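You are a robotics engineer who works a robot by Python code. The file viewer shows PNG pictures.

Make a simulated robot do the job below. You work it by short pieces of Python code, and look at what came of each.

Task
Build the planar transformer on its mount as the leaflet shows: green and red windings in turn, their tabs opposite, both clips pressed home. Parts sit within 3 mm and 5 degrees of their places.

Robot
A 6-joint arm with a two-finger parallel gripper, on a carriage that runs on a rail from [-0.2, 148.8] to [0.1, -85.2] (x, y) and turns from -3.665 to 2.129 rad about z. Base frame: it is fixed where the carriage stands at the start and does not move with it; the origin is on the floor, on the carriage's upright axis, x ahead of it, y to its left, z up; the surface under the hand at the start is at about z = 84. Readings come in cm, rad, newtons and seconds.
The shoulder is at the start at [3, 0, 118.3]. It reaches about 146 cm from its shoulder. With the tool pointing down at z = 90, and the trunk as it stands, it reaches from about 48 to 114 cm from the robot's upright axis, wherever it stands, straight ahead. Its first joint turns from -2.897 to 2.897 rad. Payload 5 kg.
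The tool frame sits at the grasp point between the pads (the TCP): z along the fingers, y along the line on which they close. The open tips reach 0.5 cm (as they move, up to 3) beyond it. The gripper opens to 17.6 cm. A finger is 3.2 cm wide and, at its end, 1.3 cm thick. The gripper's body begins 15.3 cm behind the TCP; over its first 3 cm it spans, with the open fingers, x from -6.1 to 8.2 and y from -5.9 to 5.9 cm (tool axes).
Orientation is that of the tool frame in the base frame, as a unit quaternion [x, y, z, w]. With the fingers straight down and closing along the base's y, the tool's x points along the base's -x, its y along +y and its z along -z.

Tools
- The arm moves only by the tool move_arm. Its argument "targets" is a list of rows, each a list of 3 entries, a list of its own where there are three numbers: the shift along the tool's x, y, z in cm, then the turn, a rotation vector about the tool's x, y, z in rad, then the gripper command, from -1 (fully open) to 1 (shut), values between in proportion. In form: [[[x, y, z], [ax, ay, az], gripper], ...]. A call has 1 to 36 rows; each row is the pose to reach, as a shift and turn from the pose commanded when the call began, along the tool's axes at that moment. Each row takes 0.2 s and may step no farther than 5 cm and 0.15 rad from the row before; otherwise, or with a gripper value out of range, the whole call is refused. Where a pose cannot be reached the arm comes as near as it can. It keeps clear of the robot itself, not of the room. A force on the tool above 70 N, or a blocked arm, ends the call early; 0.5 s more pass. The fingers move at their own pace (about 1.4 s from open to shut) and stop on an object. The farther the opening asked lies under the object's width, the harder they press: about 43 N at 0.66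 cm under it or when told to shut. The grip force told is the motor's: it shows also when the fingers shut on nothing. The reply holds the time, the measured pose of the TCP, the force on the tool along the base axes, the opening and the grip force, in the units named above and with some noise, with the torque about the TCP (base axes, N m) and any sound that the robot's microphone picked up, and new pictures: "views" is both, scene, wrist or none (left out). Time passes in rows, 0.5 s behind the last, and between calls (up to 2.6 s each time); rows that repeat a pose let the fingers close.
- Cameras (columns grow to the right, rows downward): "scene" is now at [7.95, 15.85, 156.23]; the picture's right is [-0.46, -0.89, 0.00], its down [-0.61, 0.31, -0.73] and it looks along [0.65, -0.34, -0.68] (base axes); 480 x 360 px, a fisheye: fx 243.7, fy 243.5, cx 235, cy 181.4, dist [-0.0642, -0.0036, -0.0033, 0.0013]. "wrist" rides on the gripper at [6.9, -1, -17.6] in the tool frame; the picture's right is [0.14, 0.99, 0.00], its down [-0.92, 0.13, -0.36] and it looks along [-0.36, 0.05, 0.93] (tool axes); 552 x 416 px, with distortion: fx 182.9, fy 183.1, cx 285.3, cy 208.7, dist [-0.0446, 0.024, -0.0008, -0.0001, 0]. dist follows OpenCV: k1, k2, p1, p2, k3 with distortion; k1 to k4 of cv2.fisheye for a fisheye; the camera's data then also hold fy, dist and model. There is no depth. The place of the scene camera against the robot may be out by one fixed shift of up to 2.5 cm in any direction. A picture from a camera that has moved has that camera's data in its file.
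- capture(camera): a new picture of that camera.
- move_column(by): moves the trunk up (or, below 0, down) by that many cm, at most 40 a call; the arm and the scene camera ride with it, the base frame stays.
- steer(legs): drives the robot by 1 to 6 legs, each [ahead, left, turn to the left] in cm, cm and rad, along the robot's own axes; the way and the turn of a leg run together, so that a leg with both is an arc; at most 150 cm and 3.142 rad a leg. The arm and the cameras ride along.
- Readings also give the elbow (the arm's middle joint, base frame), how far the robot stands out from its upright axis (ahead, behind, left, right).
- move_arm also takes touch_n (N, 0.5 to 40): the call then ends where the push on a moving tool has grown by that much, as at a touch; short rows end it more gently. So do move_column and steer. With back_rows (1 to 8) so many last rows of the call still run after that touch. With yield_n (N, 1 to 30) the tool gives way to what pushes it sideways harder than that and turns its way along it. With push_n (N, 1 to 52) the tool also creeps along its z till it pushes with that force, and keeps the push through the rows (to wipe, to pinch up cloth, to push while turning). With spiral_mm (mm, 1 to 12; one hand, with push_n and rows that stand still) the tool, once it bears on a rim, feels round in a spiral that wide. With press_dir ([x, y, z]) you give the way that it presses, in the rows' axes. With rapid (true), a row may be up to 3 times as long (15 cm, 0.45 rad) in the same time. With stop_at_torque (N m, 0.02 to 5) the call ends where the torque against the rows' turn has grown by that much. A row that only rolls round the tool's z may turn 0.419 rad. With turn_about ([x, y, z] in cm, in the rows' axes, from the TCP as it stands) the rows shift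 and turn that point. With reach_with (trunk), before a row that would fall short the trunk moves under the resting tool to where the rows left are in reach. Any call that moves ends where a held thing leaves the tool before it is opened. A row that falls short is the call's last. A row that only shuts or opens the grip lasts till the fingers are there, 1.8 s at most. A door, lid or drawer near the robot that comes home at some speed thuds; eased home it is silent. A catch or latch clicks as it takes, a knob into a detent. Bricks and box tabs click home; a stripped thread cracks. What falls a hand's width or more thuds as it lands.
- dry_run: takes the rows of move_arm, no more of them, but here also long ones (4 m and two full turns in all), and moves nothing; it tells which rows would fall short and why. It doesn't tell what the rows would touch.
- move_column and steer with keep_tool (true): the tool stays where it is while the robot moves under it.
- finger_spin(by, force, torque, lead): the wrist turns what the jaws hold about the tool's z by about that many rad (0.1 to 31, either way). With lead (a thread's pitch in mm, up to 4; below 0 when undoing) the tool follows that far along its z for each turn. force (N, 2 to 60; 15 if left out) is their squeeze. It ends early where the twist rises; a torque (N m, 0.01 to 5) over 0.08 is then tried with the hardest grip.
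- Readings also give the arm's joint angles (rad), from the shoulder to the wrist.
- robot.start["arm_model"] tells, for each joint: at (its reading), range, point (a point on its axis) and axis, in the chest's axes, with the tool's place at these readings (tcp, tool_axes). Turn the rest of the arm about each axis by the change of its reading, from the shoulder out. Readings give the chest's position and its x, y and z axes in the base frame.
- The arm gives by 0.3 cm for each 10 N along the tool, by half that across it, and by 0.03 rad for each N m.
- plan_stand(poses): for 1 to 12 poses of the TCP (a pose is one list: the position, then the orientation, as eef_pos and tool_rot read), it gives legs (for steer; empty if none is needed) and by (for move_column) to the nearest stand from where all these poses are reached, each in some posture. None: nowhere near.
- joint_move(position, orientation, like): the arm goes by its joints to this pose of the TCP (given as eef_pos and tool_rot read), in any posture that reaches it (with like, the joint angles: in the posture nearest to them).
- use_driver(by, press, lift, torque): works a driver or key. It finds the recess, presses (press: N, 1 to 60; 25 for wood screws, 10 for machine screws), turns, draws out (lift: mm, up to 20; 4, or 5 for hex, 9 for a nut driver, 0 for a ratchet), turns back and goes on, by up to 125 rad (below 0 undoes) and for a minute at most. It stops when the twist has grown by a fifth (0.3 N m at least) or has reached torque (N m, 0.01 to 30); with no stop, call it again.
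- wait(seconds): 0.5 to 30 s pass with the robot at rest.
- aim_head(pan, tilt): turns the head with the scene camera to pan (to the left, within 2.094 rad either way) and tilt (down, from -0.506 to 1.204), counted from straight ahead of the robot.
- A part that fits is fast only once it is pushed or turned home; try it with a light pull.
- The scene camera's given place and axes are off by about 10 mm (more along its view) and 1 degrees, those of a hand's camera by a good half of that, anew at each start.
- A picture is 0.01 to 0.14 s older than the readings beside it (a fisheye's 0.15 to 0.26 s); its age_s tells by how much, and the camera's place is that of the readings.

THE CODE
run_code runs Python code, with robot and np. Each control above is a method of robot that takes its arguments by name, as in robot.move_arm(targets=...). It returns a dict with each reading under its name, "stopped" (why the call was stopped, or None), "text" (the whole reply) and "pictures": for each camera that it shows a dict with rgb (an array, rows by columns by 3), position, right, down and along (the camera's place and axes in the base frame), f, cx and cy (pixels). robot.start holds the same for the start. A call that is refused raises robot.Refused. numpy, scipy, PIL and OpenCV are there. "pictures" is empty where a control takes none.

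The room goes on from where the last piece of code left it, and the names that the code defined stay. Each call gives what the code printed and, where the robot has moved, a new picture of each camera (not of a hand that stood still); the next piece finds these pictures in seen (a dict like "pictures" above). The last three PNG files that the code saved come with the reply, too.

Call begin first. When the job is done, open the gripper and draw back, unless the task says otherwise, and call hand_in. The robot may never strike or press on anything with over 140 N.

Request:
begin()

```text
The code runs in /workdir/runs/start0.
time: 0.0
eef_pos: [54.24, -33.11, 118.0]
tool_rot: [0.0, 1.0, 0.0, 0.0]
wrist_force: [0.1, 0.6, 0.4]
torque: [0.0, -0.01, -0.01]
opening: 17.59
finger_force: 0.0
joint angles: [0.574, 0.29, 0.0, 2.009, 0.0, 0.843, -0.574]
elbow: [22.04, -12.49, 179.31]
trunk travel left (down, up): [-15.0, 20.0]
robot x, y, heading: [0.04, 0.04, 0.002]
stands out: [61.3, 24.7, 171.9, 108.2]
chest position: [0.1, -0.07, 118.36]
chest axes: [[1.0, 0.0, 0.0], [0.0, 1.0, 0.0], [0.0, 0.0, 1.0]]
head pan, tilt: [-0.478, 0.752]
at 0 s; pictures: scene, wrist
```

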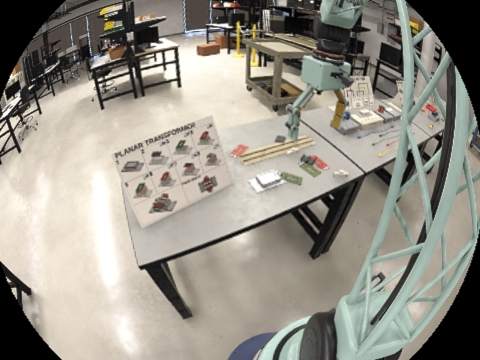

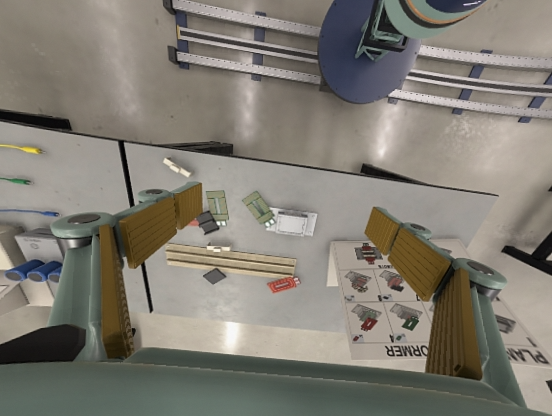

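```python
import numpy as np, cv2, os
from PIL import Image
print(robot.start.keys())
for k,v in robot.start.items():
    if k not in('pictures',): print(k, v)
for c,p in robot.start['pictures'].items():
    print(c,{k:v for k,v in p.items() if k!='rgb'})
def save(im,name,s=1,box=None):
    if box is not None: im=im[box[1]:box[3],box[0]:box[2]]
    im=cv2.resize(im,None,fx=s,fy=s,interpolation=cv2.INTER_CUBIC)
    Image.fromarray(im).save(name)
save(robot.start['pictures']['scene']['rgb'],'a.png',5,(100,90,370,240))
save(robot.start['pictures']['wrist']['rgb'],'b.png',4,(140,140,552,380))
print(os.getcwd(), os.listdir('.'))
```

```text
dict_keys(['stopped', 'text', 'time', 'eef_pos', 'tool_rot', 'wrist_force', 'torque', 'opening', 'finger_force', 'joint angles', 'elbow', 'trunk travel left (down, up)', 'robot x, y, heading', 'stands out', 'chest position', 'chest axes', 'head pan, tilt', 'pictures', 'arm_model'])
stopped None
text time: 0.0
eef_pos: [54.24, -33.11, 118.0]
tool_rot: [0.0, 1.0, 0.0, 0.0]
wrist_force: [0.1, 0.6, 0.4]
torque: [0.0, -0.01, -0.01]
opening: 17.59
finger_force: 0.0
joint angles: [0.574, 0.29, 0.0, 2.009, 0.0, 0.843, -0.574]
elbow: [22.04, -12.49, 179.31]
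trunk travel left (down, up): [-15.0, 20.0]
robot x, y, heading: [0.04, 0.04, 0.002]
stands out: [61.3, 24.7, 171.9, 108.2]
chest position: [0.1, -0.07, 118.36]
chest axes: [[1.0, 0.0, 0.0], [0.0, 1.0, 0.0], [0.0, 0.0, 1.0]]
head pan, tilt: [-0.478, 0.752]
time 0.0
eef_pos [54.24, -33.11, 118.0]
tool_rot [0.0, 1.0, 0.0, 0.0]
wrist_force [0.1, 0.6, 0.4]
torque [0.0, -0.01, -0.01]
opening 17.59
finger_force 0.0
joint angles [0.574, 0.29, 0.0, 2.009, 0.0, 0.843, -0.574]
elbow [22.04, -12.49, 179.31]
trunk travel left (down, up) [-15.0, 20.0]
robot x, y, heading [0.04, 0.04, 0.002]
stands out [61.3, 24.7, 171.9, 108.2]
chest position [0.1, -0.07, 118.36]
chest axes [[1.0, 0.0, 0.0], [0.0, 1.0, 0.0], [0.0, 0.0, 1.0]]
head pan, tilt [-0.478, 0.752]
arm_model {'at': [0.57386, 0.2892, 0.0, 2.0094, -0.00017, 0.84282, -0.57369], 'range': [[-2.86234, 2.86234], [-1.46608, 2.05949], [0.0, 0.0], [0.03491, 2.56563], [-2.86234, 2.86234], [-2.00713, 2.00713], [-3.00197, 3.00197]], 'point': [[3.0, 0.0, -17.8], [3.0, 0.0, 0.0], [7.67, -3.02, 18.68], [22.18, -12.4, 60.98], [34.14, -20.13, 54.32], [54.19, -33.09, 33.04], [54.19, -33.09, 26.04]], 'axis': [[0.0, 0.0, -1.0], [0.5428, 0.8398, 0.0], [0.0, 0.0, 0.0], [0.5428, 0.8398, 0.0], [0.627, -0.4053, -0.6653], [0.5428, 0.8399, -0.0001], [0.0, -0.0001, -1.0]], 'slides': [False, False, False, False, False, False, False], 'tcp': [54.19, -33.09, -0.26], 'tool_axes': [[-1.0, 0.0, 0.0], [0.0, 1.0, -0.0001], [0.0, -0.0001, -1.0]]}
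scene {'position': array([  7.95,  15.85, 156.23]), 'right': array([-0.4596, -0.8881,  0.    ]), 'down': array([-0.6071,  0.3142, -0.7299]), 'along': array([ 0.6482, -0.3355, -0.6836]), 'f': 243.7, 'cx': 235.0, 'cy': 181.4, 'fy': 243.5, 'dist': array([-0.0642, -0.0036, -0.0033,  0.0013]), 'model': 'fisheye', 'age_s': 0.221}
wrist {'position': array([ 47.24, -34.14, 135.77]), 'right': array([-0.1388,  0.9903,  0.    ]), 'down': array([0.9228, 0.1294, 0.363 ]), 'along': array([ 0.3595,  0.0504, -0.9318]), 'f': 182.9, 'cx': 285.3, 'cy': 208.7, 'fy': 183.1, 'dist': array([-0.0446,  0.024 , -0.0008, -0.0001,  0.    ]), 'model': 'radial', 'age_s': 0.034}
/workdir/runs/start0 ['now.json', '.link', '.new', 'a.png', '.mark', '.shown', 'printed.txt', 'pics', 'b.png']
at 0 s; pictures: a.png, b.png
```

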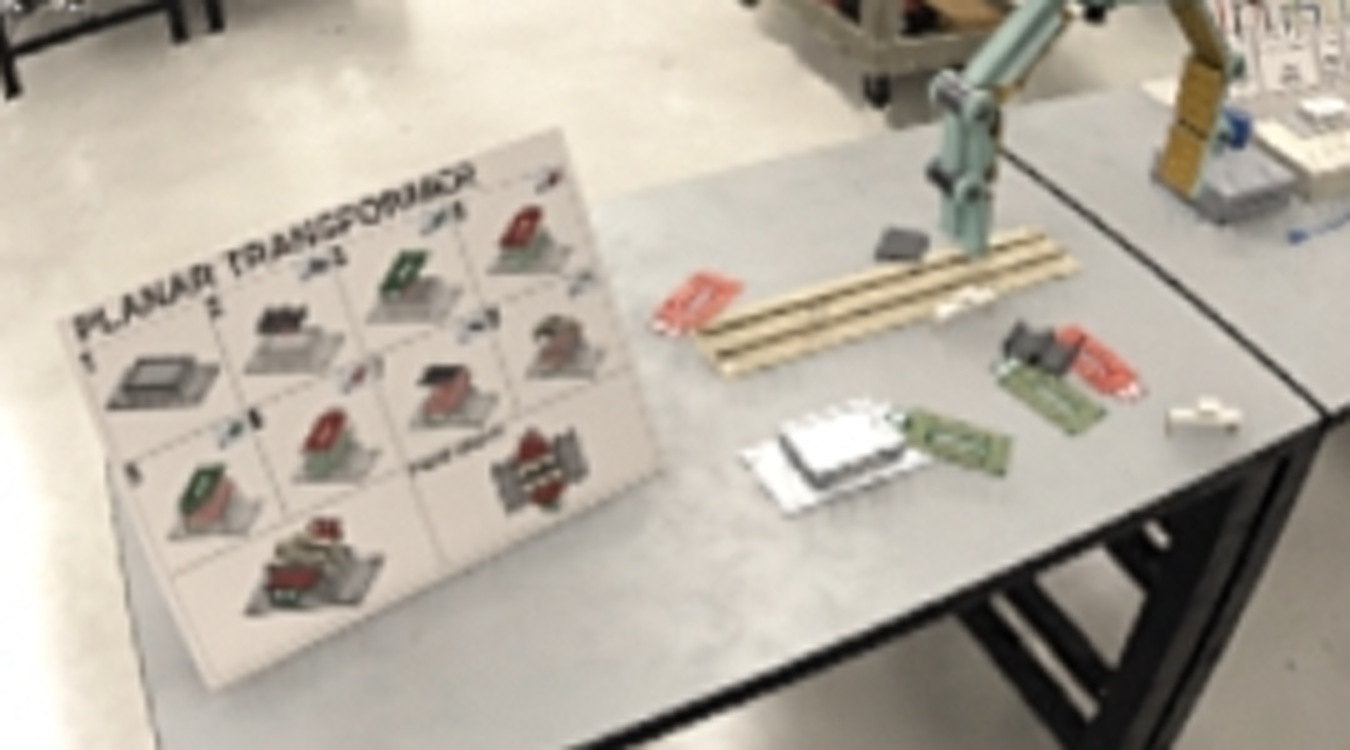

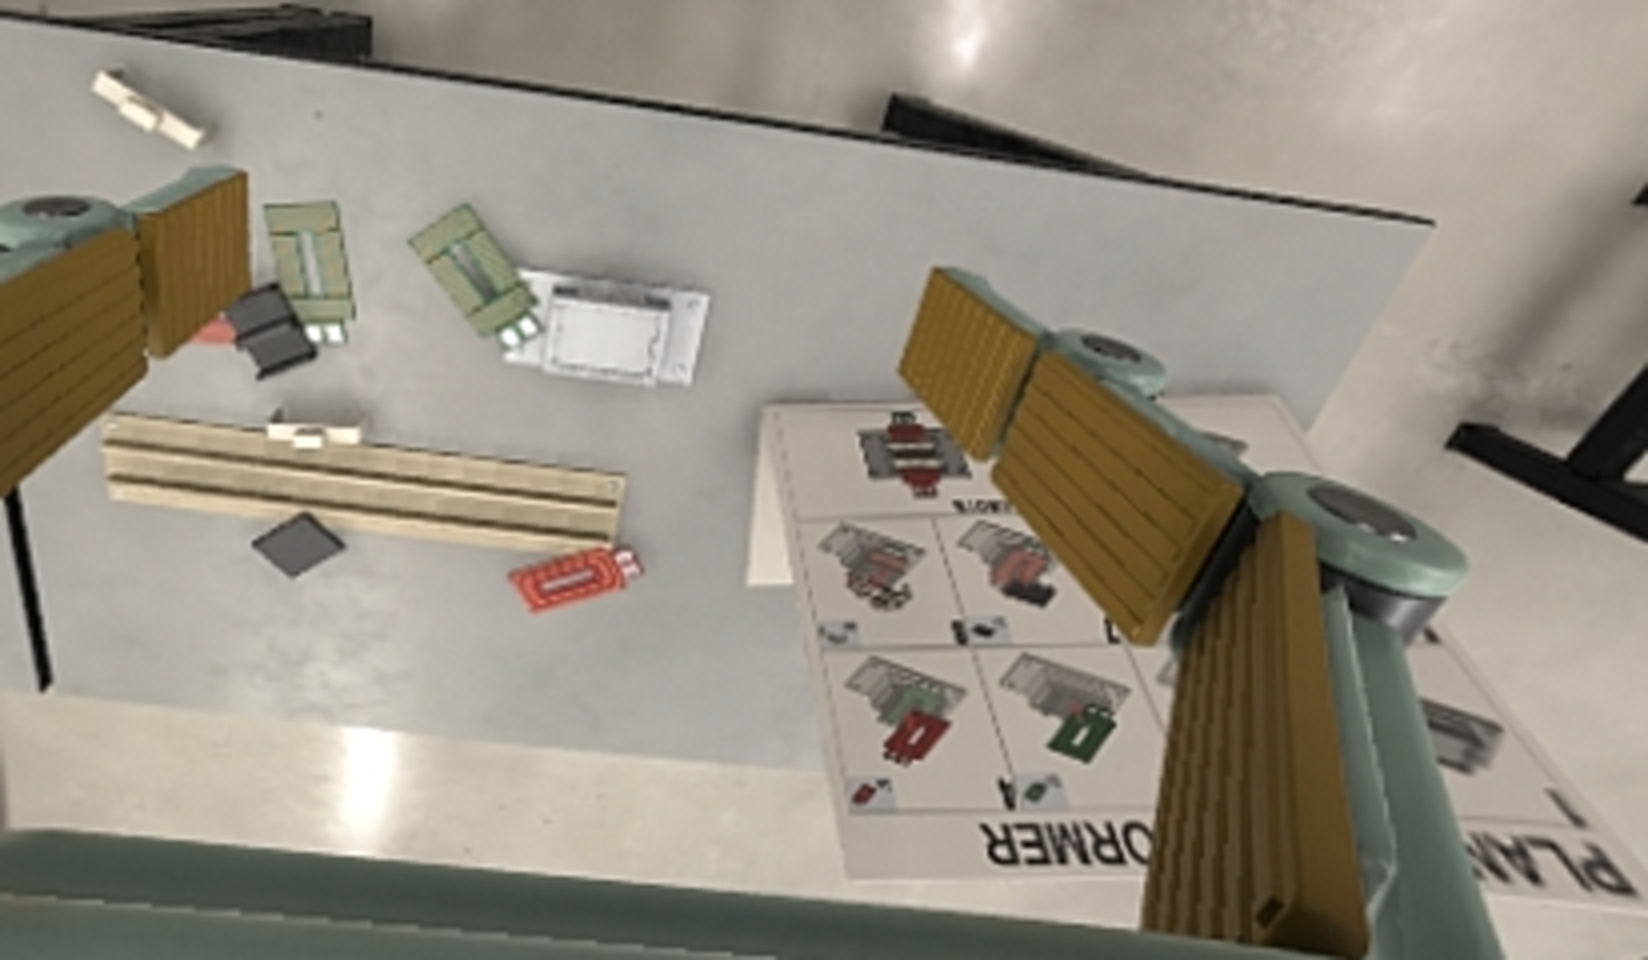

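```python
lib = r'''
import numpy as np, cv2, pickle
from PIL import Image
from scipy.spatial.transform import Rotation as Rot
def save(im,name,s=1,box=None,rot=False):
    if box is not None: im=im[box[1]:box[3],box[0]:box[2]]
    if s!=1: im=cv2.resize(im,None,fx=s,fy=s,interpolation=cv2.INTER_CUBIC)
    if rot: im=im[::-1,::-1]
    Image.fromarray(np.ascontiguousarray(im)).save(name)
def Kof(p): return np.array([[p['f'],0,p['cx']],[0,p.get('fy',p['f']),p['cy']],[0,0,1.]])
def Rof(p): return np.array([p['right'],p['down'],p['along']],float)
def rays(p,uv):
    uv=np.array(uv,float).reshape(-1,1,2)
    if p.get('model')=='fisheye': n=cv2.fisheye.undistortPoints(uv,Kof(p),np.array(p['dist'],float))
    else: n=cv2.undistortPointsIter(uv,Kof(p),np.array(p['dist'],float),None,None,(3,50,1e-9))
    n=n.reshape(-1,2); d=np.c_[n,np.ones(len(n))]@Rof(p)
    return d/np.linalg.norm(d,axis=1)[:,None]
def onz(p,uv,z):
    d=rays(p,uv); o=np.array(p['position'],float)
    return o+d*((z-o[2])/d[:,2])[:,None]
def proj(p,X):
    X=np.array(X,float).reshape(-1,3); c=(X-np.array(p['position']))@Rof(p).T
    x=c[:,0]/c[:,2]; y=c[:,1]/c[:,2]; d=p['dist']
    if p.get('model')=='fisheye':
        r=np.hypot(x,y)+1e-12; t=np.arctan(r); td=t*(1+d[0]*t**2+d[1]*t**4+d[2]*t**6+d[3]*t**8)
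        xd,yd=x*td/r,y*td/r
    else:
        r2=x*x+y*y; k=1+d[0]*r2+d[1]*r2**2+d[4]*r2**3
        xd=x*k+2*d[2]*x*y+d[3]*(r2+2*x*x); yd=y*k+d[2]*(r2+2*y*y)+2*d[3]*x*y
    return np.c_[p['f']*xd+p['cx'],p['fy']*yd+p['cy']]
def tri(ps,uvs):
    A=np.zeros((3,3));b=np.zeros(3)
    for p,uv in zip(ps,uvs):
        d=rays(p,uv)[0];M=np.eye(3)-np.outer(d,d);A+=M;b+=M@np.array(p['position'])
    X=np.linalg.solve(A,b)
    return X,[ (proj(p,X)[0]-np.array(uv)).round(1) for p,uv in zip(ps,uvs)]
'''
open('lib.py','w').write(lib); exec(lib)
S0=robot.start['pictures']['scene'];W0=robot.start['pictures']['wrist']
def w(u,v): return (140+u/4,140+v/4)
def s(u,v): return (100+u/5,90+v/5)
for n,a,b in [('mount',w(605,340),s(840,440)),('green1',w(475,270),s(955,440)),('green2',w(310,260),s(1055,400)),('E',w(270,330),s(1040,345)),('I',w(298,545),s(902,243)),('red1',w(568,580),s(698,302)),('clip1',w(140,112),s(1208,408)),('clip2',w(308,438),s(968,297)),('leafBR',w(765,405),s(662,470)),('leafTR',w(848,877),s(558,128)),('leafBL',w(1275,397),s(215,688)),('rack',w(625,475),s(728,377)),('rack2',w(105,415),s(1080,265))]:
    print(n,tri([W0,S0],[a,b]),onz(W0,a,84).round(1))
```

```text
mount (array([ 68.52903124, -29.85039247,  89.2906559 ]), [array([-1.3, -4.4]), array([-2.3, -2.1])]) [[ 72.4 -28.7  84. ]]
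green1 (array([ 65.18331521, -39.59028725,  87.77334968]), [array([-1.8, -4.4]), array([-2.5, -1.7])]) [[ 67.9 -39.4  84. ]]
green2 (array([ 65.88371699, -51.52957551,  87.31958725]), [array([-2.8, -5.7]), array([-3.3, -1.8])]) [[ 68.9 -51.9  84. ]]
E (array([ 70.48626576, -53.22134522,  89.9285586 ]), [array([-2.3, -5.3]), array([-2.9, -1.8])]) [[ 75.3 -55.   84. ]]
I (array([ 87.83944077, -50.22305011,  91.69447619]), [array([-0.3, -3.6]), array([-1.3, -1.7])]) [[ 96.6 -52.9  84. ]]
red1 (array([ 91.17952853, -29.18182336,  88.86388262]), [array([-0.3, -2.8]), array([-0.9, -1.6])]) [[ 97.  -28.4  84. ]]
clip1 (array([ 56.83406811, -62.8842765 ,  88.33391587]), [array([-5.8, -6.5]), array([-4. , -0.7])]) [[ 59.3 -64.   84. ]]
clip2 (array([ 76.97990994, -49.38147855,  92.59070534]), [array([-1.3, -5.3]), array([-2.3, -2.2])]) [[ 84.9 -52.   84. ]]
leafBR (array([ 73.84740261, -16.40806604,  86.96516109]), [array([-0.8, -2.8]), array([-1.4, -1.6])]) [[ 76.5 -14.8  84. ]]
leafTR (array([ 86.91377595, -14.75066651, 112.60902114]), [array([-0.2, -1.3]), array([-0.1, -0.5])]) [[136.8   9.6  84. ]]
leafBL (array([68.28473722, 23.64011729, 86.51722009]), [array([-1., -2.]), array([-1. , -1.4])]) [[70.  27.3 84. ]]
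rack (array([ 80.4211513 , -26.27502762,  88.54103136]), [array([-0.7, -3.1]), array([-1.3, -1.7])]) [[ 84.8 -25.1  84. ]]
rack2 (array([ 77.33230638, -64.0641831 ,  91.99951971]), [array([-2.4, -6.3]), array([-3. , -2.2])]) [[ 85.2 -69.   84. ]]
at 0 s; pictures: none, as the robot has not moved
```

```python
lib2 = r'''
class St: pass
ST=St(); ST.p=np.array(robot.start['eef_pos'],float); ST.R=Rot.from_quat(robot.start['tool_rot']); ST.g=-1.0; ST.last=robot.start
PICS=[]
def brief(r):
    print('t',r['time'],'pos',r['eef_pos'],'rot',r['tool_rot'],'F',r['wrist_force'],'T',r['torque'],'open',r['opening'],'ff',r['finger_force'],'stop',r['stopped'])
    for l in r['text'].split('\n'):
        if not l.split(':')[0] in ('time','eef_pos','tool_rot','wrist_force','torque','opening','finger_force','joint angles','elbow','trunk travel left (down, up)','robot x, y, heading','stands out','chest position','chest axes','head pan, tilt'): print('   >',l)
def sync(r=None):
    r=r or ST.last
    ST.p=np.array(r['eef_pos'],float); ST.R=Rot.from_quat(r['tool_rot'])
def Rdown(yaw=0,pitch=0,roll=0):
    # yaw about base z (deg), pitch>0: fingers point ahead
    return Rot.from_euler('z',yaw,degrees=True)*Rot.from_euler('y',-pitch,degrees=True)*Rot.from_euler('x',roll,degrees=True)*Rot.from_quat([0,1,0,0])
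def gcmd(o): return float(np.clip(1-2*o/17.6,-1,1))
def rows_to(p,R,g,step,rstep,hold=0):
    d=ST.R.inv().apply(p-ST.p); rv=(ST.R.inv()*R).as_rotvec()
    n=max(1,int(np.ceil(max(np.linalg.norm(d)/step,np.linalg.norm(rv)/rstep)-1e-9)))
    return [[(d*(i/n)).tolist(),(rv*(i/n)).tolist(),g] for i in list(range(1,n+1))+[n]*hold]
def go(p=None,R=None,g=None,step=3.,rstep=0.1,hold=0,quiet=False,**kw):
    p=ST.p.copy() if p is None else np.array(p,float); R=ST.R if R is None else R; g=ST.g if g is None else g
    while True:
        rows=rows_to(p,R,g,step,rstep,hold); part=len(rows)>36
        rows=rows[:36] if part else rows
        r=robot.move_arm(targets=rows,**kw); ST.last=r; ST.g=g
        if r['stopped']:
            sync(r); break
        ST.p=ST.p+ST.R.apply(rows[-1][0]); ST.R=ST.R*Rot.from_rotvec(rows[-1][1])
        if not part: break
    if not quiet or r['stopped']: brief(r)
    e=np.array(r['eef_pos'])-ST.p
    if np.linalg.norm(e)>0.3: print('  !! pos err',e.round(2))
    return r
def snap(cam='wrist',tag=''):
    r=robot.capture(camera=cam); p=r['pictures'][cam]; p['tag']=tag
    p['eef']=r.get('eef_pos'); p['rot']=r.get('tool_rot'); p['cmdp']=ST.p.copy(); p['cmdR']=ST.R.as_quat(); p['opening']=r.get('opening')
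    PICS.append(p); return p
CAMT=np.array([6.9,-1,-17.6])
'''
open('lib2.py','w').write(lib2); exec(lib2)
R=Rdown(8,45)
al=R.apply([-0.36,0.05,0.93]); print(al)
C=np.array([79,5,99.]); cam=C-al*33; tcp=cam-R.apply(CAMT); print(cam,tcp)
print(robot.dry_run(targets=rows_to(np.array([tcp[0]-3,tcp[1],118]),R,-1,5,.15))['text'])
go([55,0,120],Rdown(8,20))
go(tcp,R)
p=snap(); print(p.keys()); save(p['rgb'],'a.png',3,rot=True)
```

```text
[ 0.89633194  0.17646262 -0.40305087]
[ 49.42104602  -0.82326638 112.30067855] [ 66.43739195   2.57805266 104.734636  ]
every row is in reach
t 2.4 pos [54.65, -7.84, 119.61] rot [-0.051, 0.99, 0.007, 0.133] F [-0.5, 0.0, 0.0] T [0.07, 0.02, -0.02] open 17.59 ff 0.1 stop None
   > out of reach, approached as far as the arm can: row 10 (row 10: the arm would meet the robot's body; short by 2.3 cm and 0.017 rad)
   > joints allow a turn about the tool's z of: [3.491, -2.443]
  !! pos err [-0.35 -7.84 -0.39]
t 5.4 pos [63.44, -5.83, 105.74] rot [-0.051, 0.949, 0.02, 0.309] F [-0.1, 0.0, 0.7] T [-0.01, -0.04, -0.04] open 17.59 ff 0.0 stop None
   > out of reach, approached as far as the arm can: row 7 (row 7: joint 3 at its end (1 is at the shoulder); short by 2.7 cm and 0.07 rad)
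   > joints allow a turn about the tool's z of: [5.934, 0.0]
  !! pos err [-3.   -8.41  1.01]
dict_keys(['position', 'right', 'down', 'along', 'f', 'cx', 'cy', 'fy', 'dist', 'model', 'age_s', 'rgb', 'tag', 'eef', 'rot', 'cmdp', 'cmdR', 'opening'])
at 5 s; pictures: scene, wrist, a.png
```

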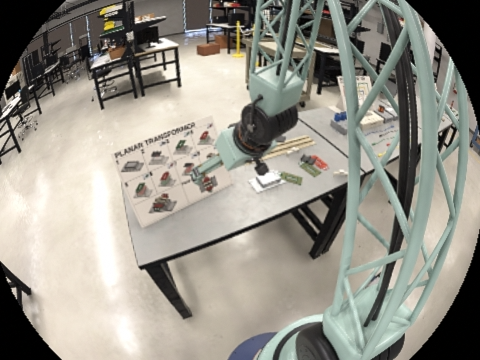

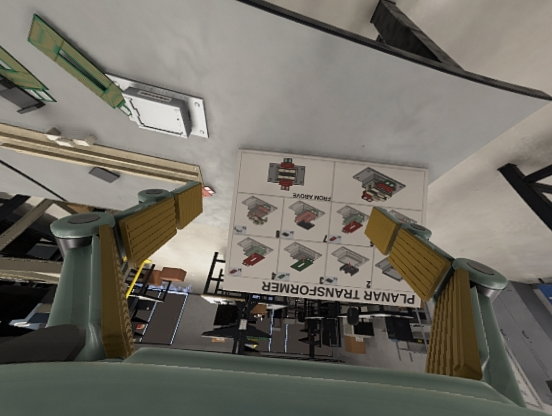

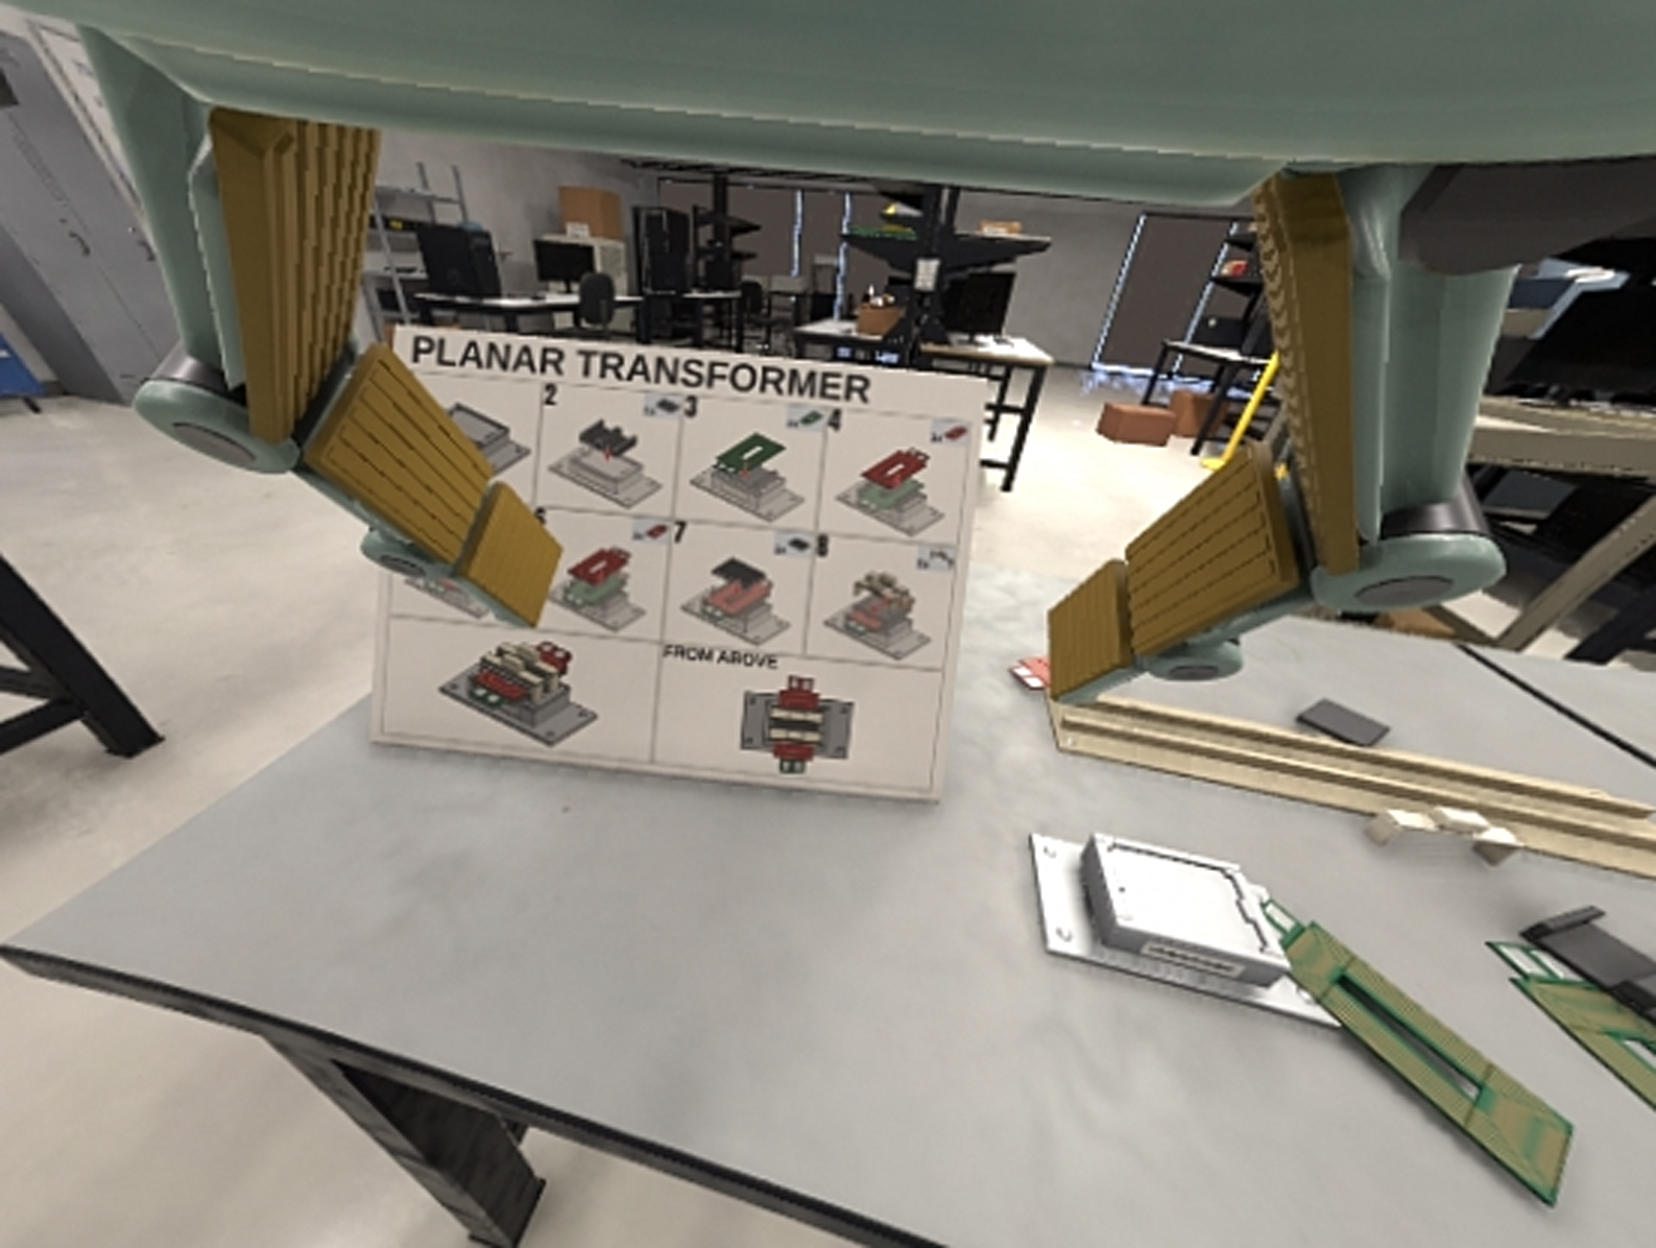

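```python
lib2=lib2.replace("if r['stopped']:\n            sync(r); break","if r['stopped'] or 'out of reach' in r['text']:\n            sync(r); brief(r); return r")
lib2=lib2.replace("class St: pass\nST=St(); ST.p=np.array(robot.start['eef_pos'],float); ST.R=Rot.from_quat(robot.start['tool_rot']); ST.g=-1.0; ST.last=robot.start\nPICS=[]\n","")
lib2=lib2.replace("p['eef']=r.get('eef_pos'); p['rot']=r.get('tool_rot');","p['eef']=r.get('eef_pos',ST.last['eef_pos']); p['rot']=r.get('tool_rot',ST.last['tool_rot']);")
exec(lib2); sync()
W1=PICS[-1]; print({k:v for k,v in W1.items() if k!='rgb'})
def r3(u,v,s=3): return (552-u/s-0.5,416-v/s-0.5)
def w(u,v): return (140+u/4-.5,140+v/4-.5)
for n,a,b in [('BR',w(765,405),r3(940,803)),('TR',w(848,877),r3(988,378)),('BL',w(1275,397),r3(370,742)),('mountNL',w(710,293),r3(1045,953)),('mountFL',w(692,385),r3(1030,833)),('g1',w(467,203),r3(1552,1205)),('I',w(298,545),r3(1343,722)),('clip',w(308,438),r3(1460,817))]:
    print(n,tri([W0,W1],[a,b]))
print(robot.capture(camera='scene')['text'])
```

```text
{'position': array([ 47.87,  -8.71, 115.96]), 'right': array([-0.2182,  0.973 , -0.0761]), 'down': array([0.5171, 0.1813, 0.8365]), 'along': array([ 0.8276,  0.1431, -0.5427]), 'f': 182.9, 'cx': 285.3, 'cy': 208.7, 'fy': 183.1, 'dist': array([-0.0446,  0.024 , -0.0008, -0.0001,  0.    ]), 'model': 'radial', 'age_s': 0.029, 'tag': '', 'eef': None, 'rot': None, 'cmdp': array([ 66.43739195,   2.57805266, 104.734636  ]), 'cmdR': array([-0.06444658,  0.92162901,  0.02669465,  0.38175123]), 'opening': None}
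BR (array([ 75.84830668, -15.32026611,  84.55896526]), [array([-0.1, -0.4]), array([0.2, 0.6])])
TR (array([ 90.61962639, -13.0736193 , 110.61233431]), [array([-0., -0.]), array([-0.,  0.])])
BL (array([70.10331674, 27.61793366, 83.34666073]), [array([-0.5, -0.2]), array([0.4, 0.4])])
mountNL (array([ 67.03260592, -21.5813789 ,  84.0333936 ]), [array([-0.1, -0.4]), array([0.2, 0.9])])
mountFL (array([ 74.85293711, -21.52988617,  84.61713193]), [array([-0.1, -0.2]), array([0.1, 0.4])])
g1 (array([ 62.37914272, -40.49644945,  84.63974147]), [array([-0. , -0.3]), array([0.9, 1.3])])
I (array([ 95.87969181, -52.9196101 ,  84.51573268]), [array([0., 0.]), array([-0.1, -0. ])])
clip (array([ 82.53932208, -51.04857144,  87.17265899]), [array([0. , 0.2]), array([-0.3, -0.3])])
taken
at 5 s; pictures: none, as the robot has not moved
```

```python
LBR=np.array([75.85,-15.3,84.3]);LTR=np.array([90.6,-13.1,110.6]);LBL=np.array([70.1,27.6,84.3])
eu=LBR-LBL; LW=np.linalg.norm(eu); eu/=LW; ev=LTR-LBR; ev-=eu*(ev@eu); LH=np.linalg.norm(ev); ev/=LH; en=np.cross(eu,ev); print(LW,LH,en)
def leafpose(u,v,d):
    R=Rdown(7.6,40); al=R.apply([-0.36,0.05,0.93]); cam=LBL+eu*u+ev*v-al*d
    return cam-R.apply(CAMT),R
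for uv in [(32,8),(32,20),(12,20),(12,8)]:
    t,R=leafpose(*uv,24); 
    tips=[t+R.apply([x,y,0.5]) for x in(-1.6,1.6) for y in (-10,10)]
    print(uv,t.round(1),[round((q-LBL)@en,1) for q in tips], robot.dry_run(targets=rows_to(t,R,-1,5,.15))['text'])
```

```text
43.283628544751195 30.233154655649244 [-0.86219582 -0.11556238  0.4932177 ]
(32, 8) [74.  -4.4 93.8] [np.float64(4.0), np.float64(4.0), np.float64(5.1), np.float64(5.1)] would fall short: row 3, 4 (row 3: joint 6 at its end (1 is at the shoulder); short by 4.2 cm and 0.035 rad; another posture of the arm reaches the last pose; with reach_with the robot looks for a place from which the rows are in reach)
(32, 20) [ 79.8  -3.6 104.2] [np.float64(4.0), np.float64(4.0), np.float64(5.1), np.float64(5.1)] every row is in reach
(12, 20) [ 77.2  16.2 104.2] [np.float64(4.0), np.float64(4.0), np.float64(5.1), np.float64(5.1)] would fall short: row 3, 4, 5, 6 (row 3: joint 4, 6 at its end (1 is at the shoulder); short by 4.4 cm and 0.017 rad; another posture of the arm reaches the last pose; with reach_with the robot looks for a place from which the rows are in reach)
(12, 8) [71.3 15.5 93.8] [np.float64(4.0), np.float64(4.0), np.float64(5.1), np.float64(5.1)] would fall short: row 2, 3, 4, 5, 6 (row 2: joint 3, 6 at its end (1 is at the shoulder); short by 4.3 cm and 0.017 rad; another posture of the arm reaches the last pose; with reach_with the robot looks for a place from which the rows are in reach)
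at 5 s; pictures: scene, wrist
```

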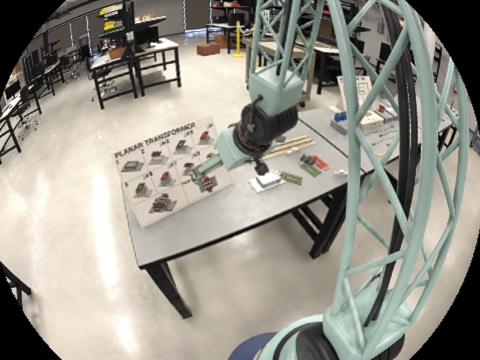

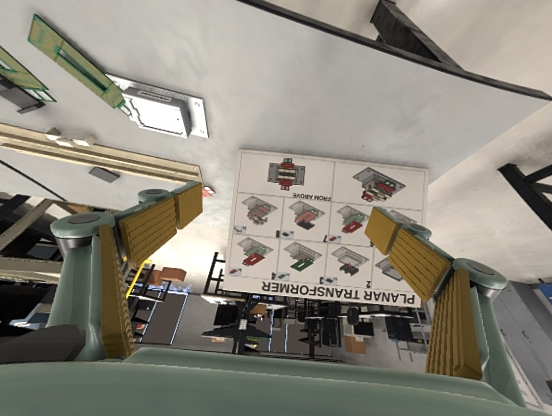

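```python
print(ST.last['text'])
def leafpose(u,v,d,pitch=20):
    R=Rdown(7.6,pitch); al=R.apply([-0.36,0.05,0.93]); cam=LBL+eu*u+ev*v-al*d
    return cam-R.apply(CAMT),R
for pitch in (10,20):
  for uv in [(32,8),(32,20),(12,20),(12,8)]:
    t,R=leafpose(*uv,25,pitch); 
    tips=[t+R.apply([x,y,0.5]) for x in(-1.6,1.6) for y in (-10,10)]
    print(uv,t.round(1),[round(float((q-LBL)@en),1) for q in tips], robot.dry_run(targets=rows_to(t,R,-1,5,.15))['text'])
```

```text
time: 5.4
eef_pos: [63.44, -5.83, 105.74]
tool_rot: [-0.051, 0.949, 0.02, 0.309]
wrist_force: [-0.1, 0.0, 0.7]
torque: [-0.01, -0.04, -0.04]
opening: 17.59
finger_force: 0.0
joint angles: [0.195, 0.36, 0.0, 2.557, 2.684, 0.421, -2.964]
elbow: [29.73, -4.9, 177.49]
out of reach, approached as far as the arm can: row 7 (row 7: joint 3 at its end (1 is at the shoulder); short by 2.7 cm and 0.07 rad)
joints allow a turn about the tool's z of: [5.934, 0.0]
trunk travel left (down, up): [-15.0, 20.0]
robot x, y, heading: [0.04, 0.04, 0.002]
stands out: [66.2, 24.7, 171.9, 108.2]
chest position: [0.09, -0.07, 118.37]
chest axes: [[1.0, 0.0, 0.0001], [0.0, 1.0, 0.0], [-0.0001, 0.0, 1.0]]
head pan, tilt: [-0.478, 0.752]
(32, 8) [75.3 -4.2 96.5] [3.7, 3.7, 6.1, 6.1] every row is in reach
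(32, 20) [ 81.1  -3.5 106.9] [3.7, 3.7, 6.1, 6.1] every row is in reach
(12, 20) [ 78.5  16.4 106.9] [3.7, 3.7, 6.1, 6.1] would fall short: row 3, 4, 5, 6 (row 3: the arm can't take that pose from this posture; short by 2.8 cm and 0.052 rad; another posture of the arm reaches the last pose; with reach_with the robot looks for a place from which the rows are in reach)
(12, 8) [72.6 15.6 96.5] [3.7, 3.7, 6.1, 6.1] would fall short: row 5, 6 (row 5: joint 4 at its end (1 is at the shoulder); short by 3.3 cm and 0.07 rad; another posture of the arm reaches the last pose; with reach_with the robot looks for a place from which the rows are in reach)
(32, 8) [74.4 -4.4 95.9] [4.2, 4.2, 6.3, 6.3] every row is in reach
(32, 20) [ 80.3  -3.6 106.3] [4.2, 4.2, 6.3, 6.3] every row is in reach
(12, 20) [ 77.6  16.3 106.3] [4.2, 4.2, 6.3, 6.3] would fall short: row 4 (row 4: the arm can't take that pose from this posture; short by 1.5 cm and 0.017 rad; another posture of the arm reaches the last pose; with reach_with the robot looks for a place from which the rows are in reach)
(12, 8) [71.8 15.5 95.9] [4.2, 4.2, 6.3, 6.3] would fall short: row 2, 3, 4, 5 (row 2: joint 4, 6 at its end (1 is at the shoulder); short by 2.4 cm and 0.035 rad; another posture of the arm reaches the last pose; with reach_with the robot looks for a place from which the rows are in reach)
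at 5 s; pictures: scene, wrist
```

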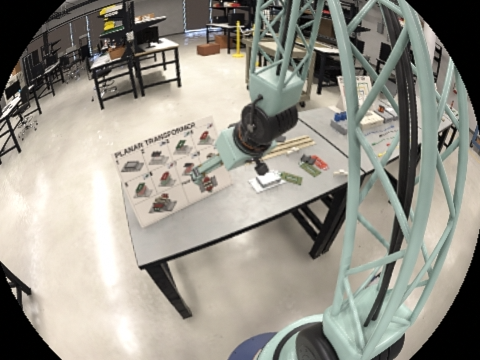

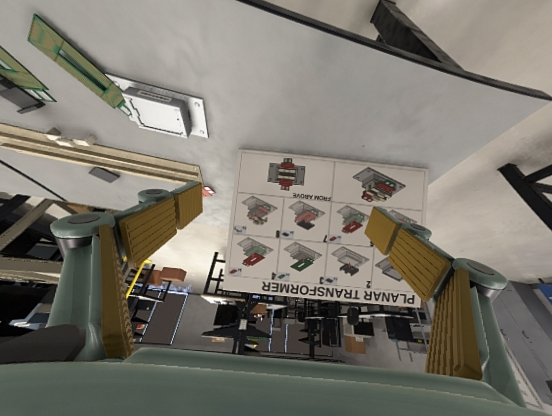

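```python
r=go([58,-12,116],Rdown(4,15),rstep=0.06,step=2); print(r['joint angles'])
r=go([60,-20,116],Rdown(0,0),rstep=0.06,step=2); print(r['joint angles'])
```

```text
t 8.1 pos [58.16, -12.22, 116.02] rot [-0.034, 0.99, 0.005, 0.134] F [0.0, 0.6, -0.4] T [0.0, 0.03, 0.03] open 17.59 ff 0.0 stop None
   > joints allow a turn about the tool's z of: [3.491, -2.443]
[0.271, 0.161, 0.0, 2.295, 0.209, 0.44, -0.518]
t 9.6 pos [59.94, -20.09, 116.1] rot [0.002, 1.0, 0.003, 0.003] F [-0.6, -0.5, -0.1] T [-0.02, -0.06, -0.02] open 17.59 ff 0.2 stop None
   > joints allow a turn about the tool's z of: [3.316, -2.618]
[0.344, 0.3, 0.0, 2.042, 0.012, 0.796, -0.347]
at 10 s; pictures: scene, wrist
```

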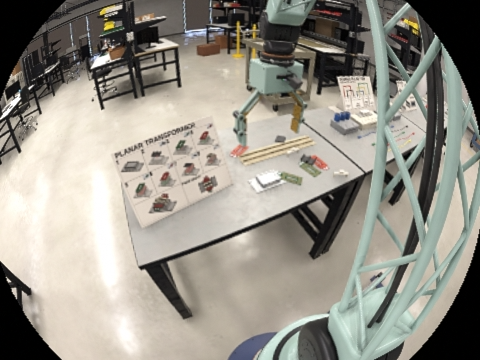

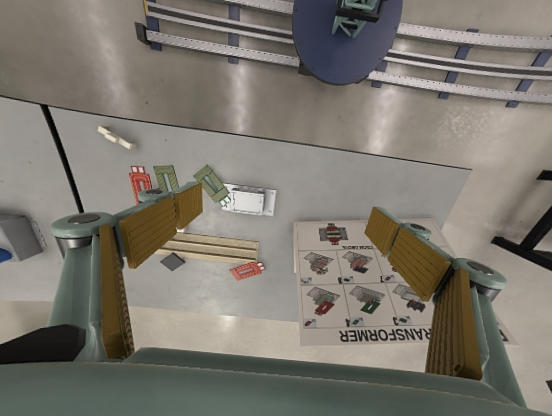

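```python
def goc(p,R=None,**kw):
    R=ST.R if R is None else R
    t=robot.dry_run(targets=rows_to(np.array(p,float),R,ST.g,5,.15))['text']
    if 'every row' not in t: print('DRY:',t); return None
    return go(p,R,**kw)
LP=[]
r=goc([68,-6,112],Rdown(7.6,12),quiet=True)
for uv in [(33,22),(27,22),(21,22),(15,22),(9,22),(9,14),(15,14),(21,14),(27,14),(33,14),(33,6),(27,6),(21,6),(15,6),(11,6)]:
    t,R=leafpose(*uv,24.5,13)
    r=goc(t,R,quiet=True,step=2)
    if r is None: continue
    LP.append(snap(tag='leaf')); print(uv,r['joint angles'],r['wrist_force'])
def rect(p,u0,u1,v0,v1,s):
    U,V=np.meshgrid(np.arange(u0,u1,1/s),np.arange(v1,v0,-1/s))
    X=LBL+U[...,None]*eu+V[...,None]*ev
    m=proj(p,X.reshape(-1,3)).reshape(*U.shape,2).astype(np.float32)
    return cv2.remap(p['rgb'],m[...,0],m[...,1],cv2.INTER_CUBIC)
save(rect(LP[2],0,44,0,31,35),'a.png'); save(rect(LP[-3],0,44,0,31,35),'b.png')
```

```text
!! pos err [ 0.1  -0.28  0.19]
(33, 22) [0.077, 0.536, 0.0, 1.852, 0.089, 0.543, -0.281] [-0.2, -0.6, 1.1]
  !! pos err [ 0.23 -0.17  0.14]
(27, 22) [-0.007, 0.52, 0.0, 1.883, 0.054, 0.508, -0.169] [-0.3, 0.6, -0.6]
  !! pos err [ 0.22 -0.19  0.13]
(21, 22) [-0.093, 0.513, 0.0, 1.899, 0.012, 0.499, -0.049] [0.3, 0.4, -0.2]
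  !! pos err [ 0.21 -0.25  0.14]
(15, 22) [-0.178, 0.513, 0.0, 1.897, -0.03, 0.499, 0.07] [-0.1, 0.4, 0.1]
  !! pos err [ 0.21 -0.23 -0.04]
(9, 22) [-0.264, 0.522, 0.0, 1.887, -0.07, 0.506, 0.188] [0.2, 0.1, 0.2]
(9, 14) [-0.267, 0.559, 0.0, 2.023, -0.091, 0.33, 0.218] [-0.4, 0.5, 0.4]
  !! pos err [ 0.45 -0.11  0.07]
(15, 14) [-0.175, 0.555, 0.0, 2.028, -0.007, 0.328, 0.047] [1.3, 0.1, 1.2]
  !! pos err [ 0.31 -0.25  0.02]
(21, 14) [-0.086, 0.557, 0.0, 2.03, 0.045, 0.326, -0.089] [0.1, -0.1, 0.1]
  !! pos err [ 0.27 -0.3  -0.15]
(27, 14) [0.005, 0.562, 0.0, 2.016, 0.117, 0.337, -0.246] [-0.8, 0.8, -0.3]
(33, 14) [0.091, 0.571, 0.0, 1.995, 0.166, 0.358, -0.374] [-0.6, -1.1, -0.5]
  !! pos err [ 0.28 -0.21  0.03]
(33, 6) [0.103, 0.632, 0.0, 2.11, 0.314, 0.18, -0.539] [0.2, -0.4, -0.2]
  !! pos err [ 0.18 -0.21 -0.22]
(27, 6) [0.007, 0.625, 0.0, 2.136, 0.19, 0.154, -0.325] [0.8, 0.1, -0.2]
(21, 6) [-0.087, 0.62, 0.0, 2.149, 0.054, 0.145, -0.098] [0.2, -0.5, 0.1]
  !! pos err [ 0.28 -0.25  0.09]
(15, 6) [-0.183, 0.616, 0.0, 2.147, -0.11, 0.148, 0.161] [-0.8, -1.4, -0.7]
  !! pos err [ 0.4  -0.14  0.13]
(11, 6) [-0.248, 0.62, 0.0, 2.135, -0.192, 0.162, 0.302] [0.1, 0.6, 0.2]
at 28 s; pictures: scene, wrist, a.png, b.png
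```

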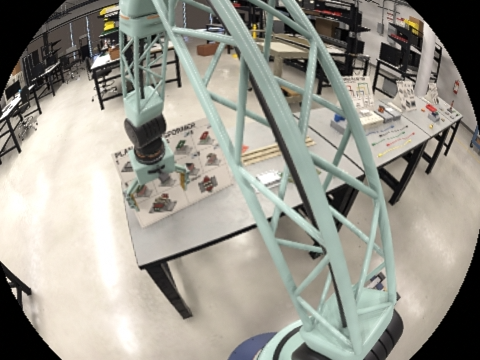

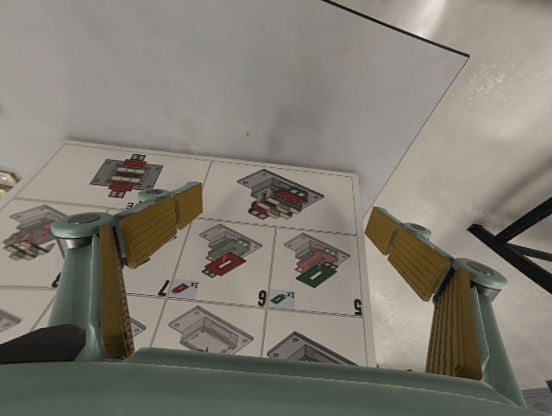

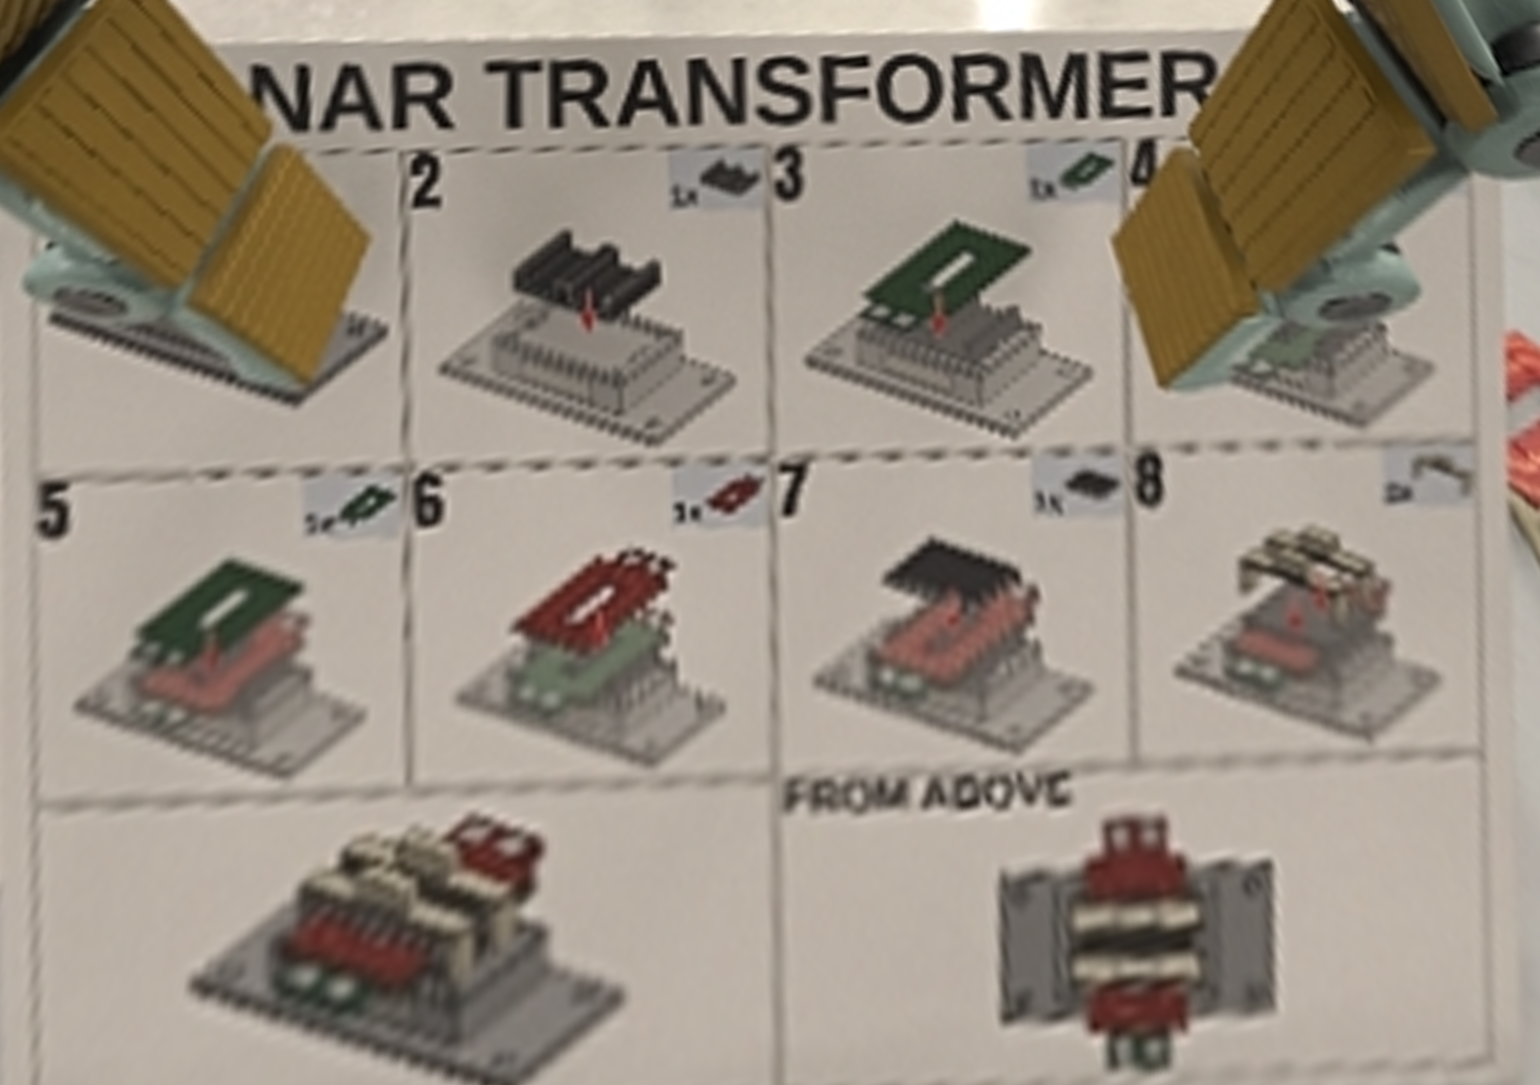

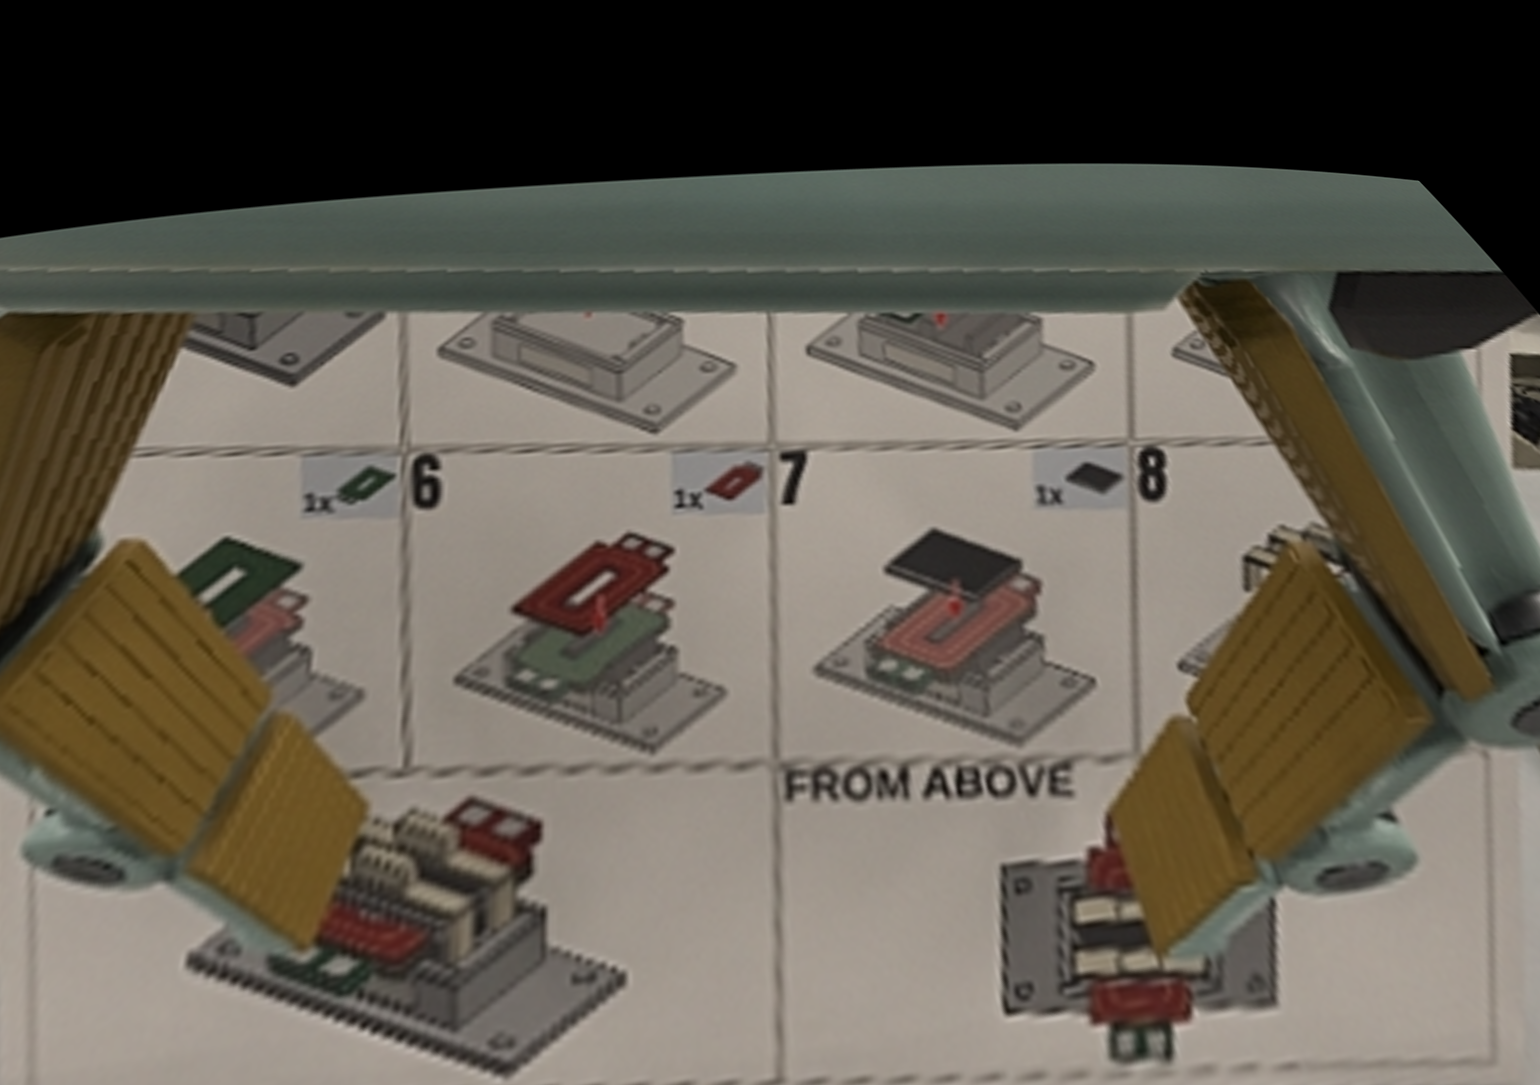

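```python
HM=np.ones((416,552),np.uint8)
cv2.fillPoly(HM,[np.array([(0,310),(45,310),(45,210),(110,205),(135,185),(206,177),(207,218),(138,275),(138,343),(420,358),(422,305),(361,236),(370,202),(435,220),(510,258),(530,380),(552,380),(552,416),(0,416)])],0)
def rectm(p,u0,u1,v0,v1,s):
    U,V=np.meshgrid(np.arange(u0,u1,1/s),np.arange(v1,v0,-1/s))
    X=LBL+U[...,None]*eu+V[...,None]*ev
    m=proj(p,X.reshape(-1,3)).reshape(*U.shape,2).astype(np.float32)
    J=np.abs(np.gradient(m[...,0],axis=1)*np.gradient(m[...,1],axis=0)-np.gradient(m[...,0],axis=0)*np.gradient(m[...,1],axis=1))*s*s
    return cv2.remap(p['rgb'],m[...,0],m[...,1],cv2.INTER_CUBIC),cv2.remap(HM,m[...,0],m[...,1],cv2.INTER_NEAREST),J
def fuse(box,s=50):
    L=[rectm(p,*box,s) for p in LP]
    sc=[(m*J).mean()*m.mean()**3 for _,m,J in L]; o=np.argsort(sc)[::-1]
    ref,rm,_=L[o[0]]; g0=cv2.cvtColor(ref,cv2.COLOR_RGB2GRAY).astype(np.float32)
    acc=np.zeros(ref.shape);ws=np.zeros(ref.shape[:2])
    for i in o[:8]:
        im,m,J=L[i]; H=np.eye(2,3,dtype=np.float32); g=cv2.cvtColor(im,cv2.COLOR_RGB2GRAY).astype(np.float32)
        try:
            for sg in (10,3):
                c,H=cv2.findTransformECC(cv2.GaussianBlur(g0,(0,0),sg),cv2.GaussianBlur(g,(0,0),sg),H,cv2.MOTION_AFFINE,(3,60,1e-5),(m&rm).astype(np.uint8),1)
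        except Exception as e: continue
        if c<0.93: continue
        f=lambda a:cv2.warpAffine(a,H,g.shape[::-1],flags=cv2.INTER_LINEAR|cv2.WARP_INVERSE_MAP)
        wv=f((m*J**2).astype(np.float32)); a=f(im).astype(float); a*=np.median(g0[rm>0])/np.median(g[m>0])
        acc+=a*wv[...,None]; ws+=wv
    out=acc/(ws[...,None]+1e-6); out=out+1.2*(out-cv2.GaussianBlur(out,(0,0),s/10))
    return np.clip(out*1.3,0,255).astype(np.uint8)
P={}
for k,(u,v) in {1:(1,18),2:(11.5,18),3:(22,18),4:(32,18),5:(1,9),6:(11.5,9),7:(22,9),8:(32,9)}.items(): P[k]=fuse((u,u+10.5,v,v+9.3),60)[:555,:628]
save(np.vstack([np.hstack([P[1],P[2]]),np.hstack([P[3],P[4]])]),'a.png')
save(np.vstack([np.hstack([P[5],P[6]]),np.hstack([P[7],P[8]])]),'b.png')
save(np.hstack([fuse((4.5,19,-0.5,9.5),70)[:700],fuse((27,38,-0.5,9.5),70)[:700]]),'c.png')
```

```text
at 28 s; pictures: a.png, b.png, c.png
```

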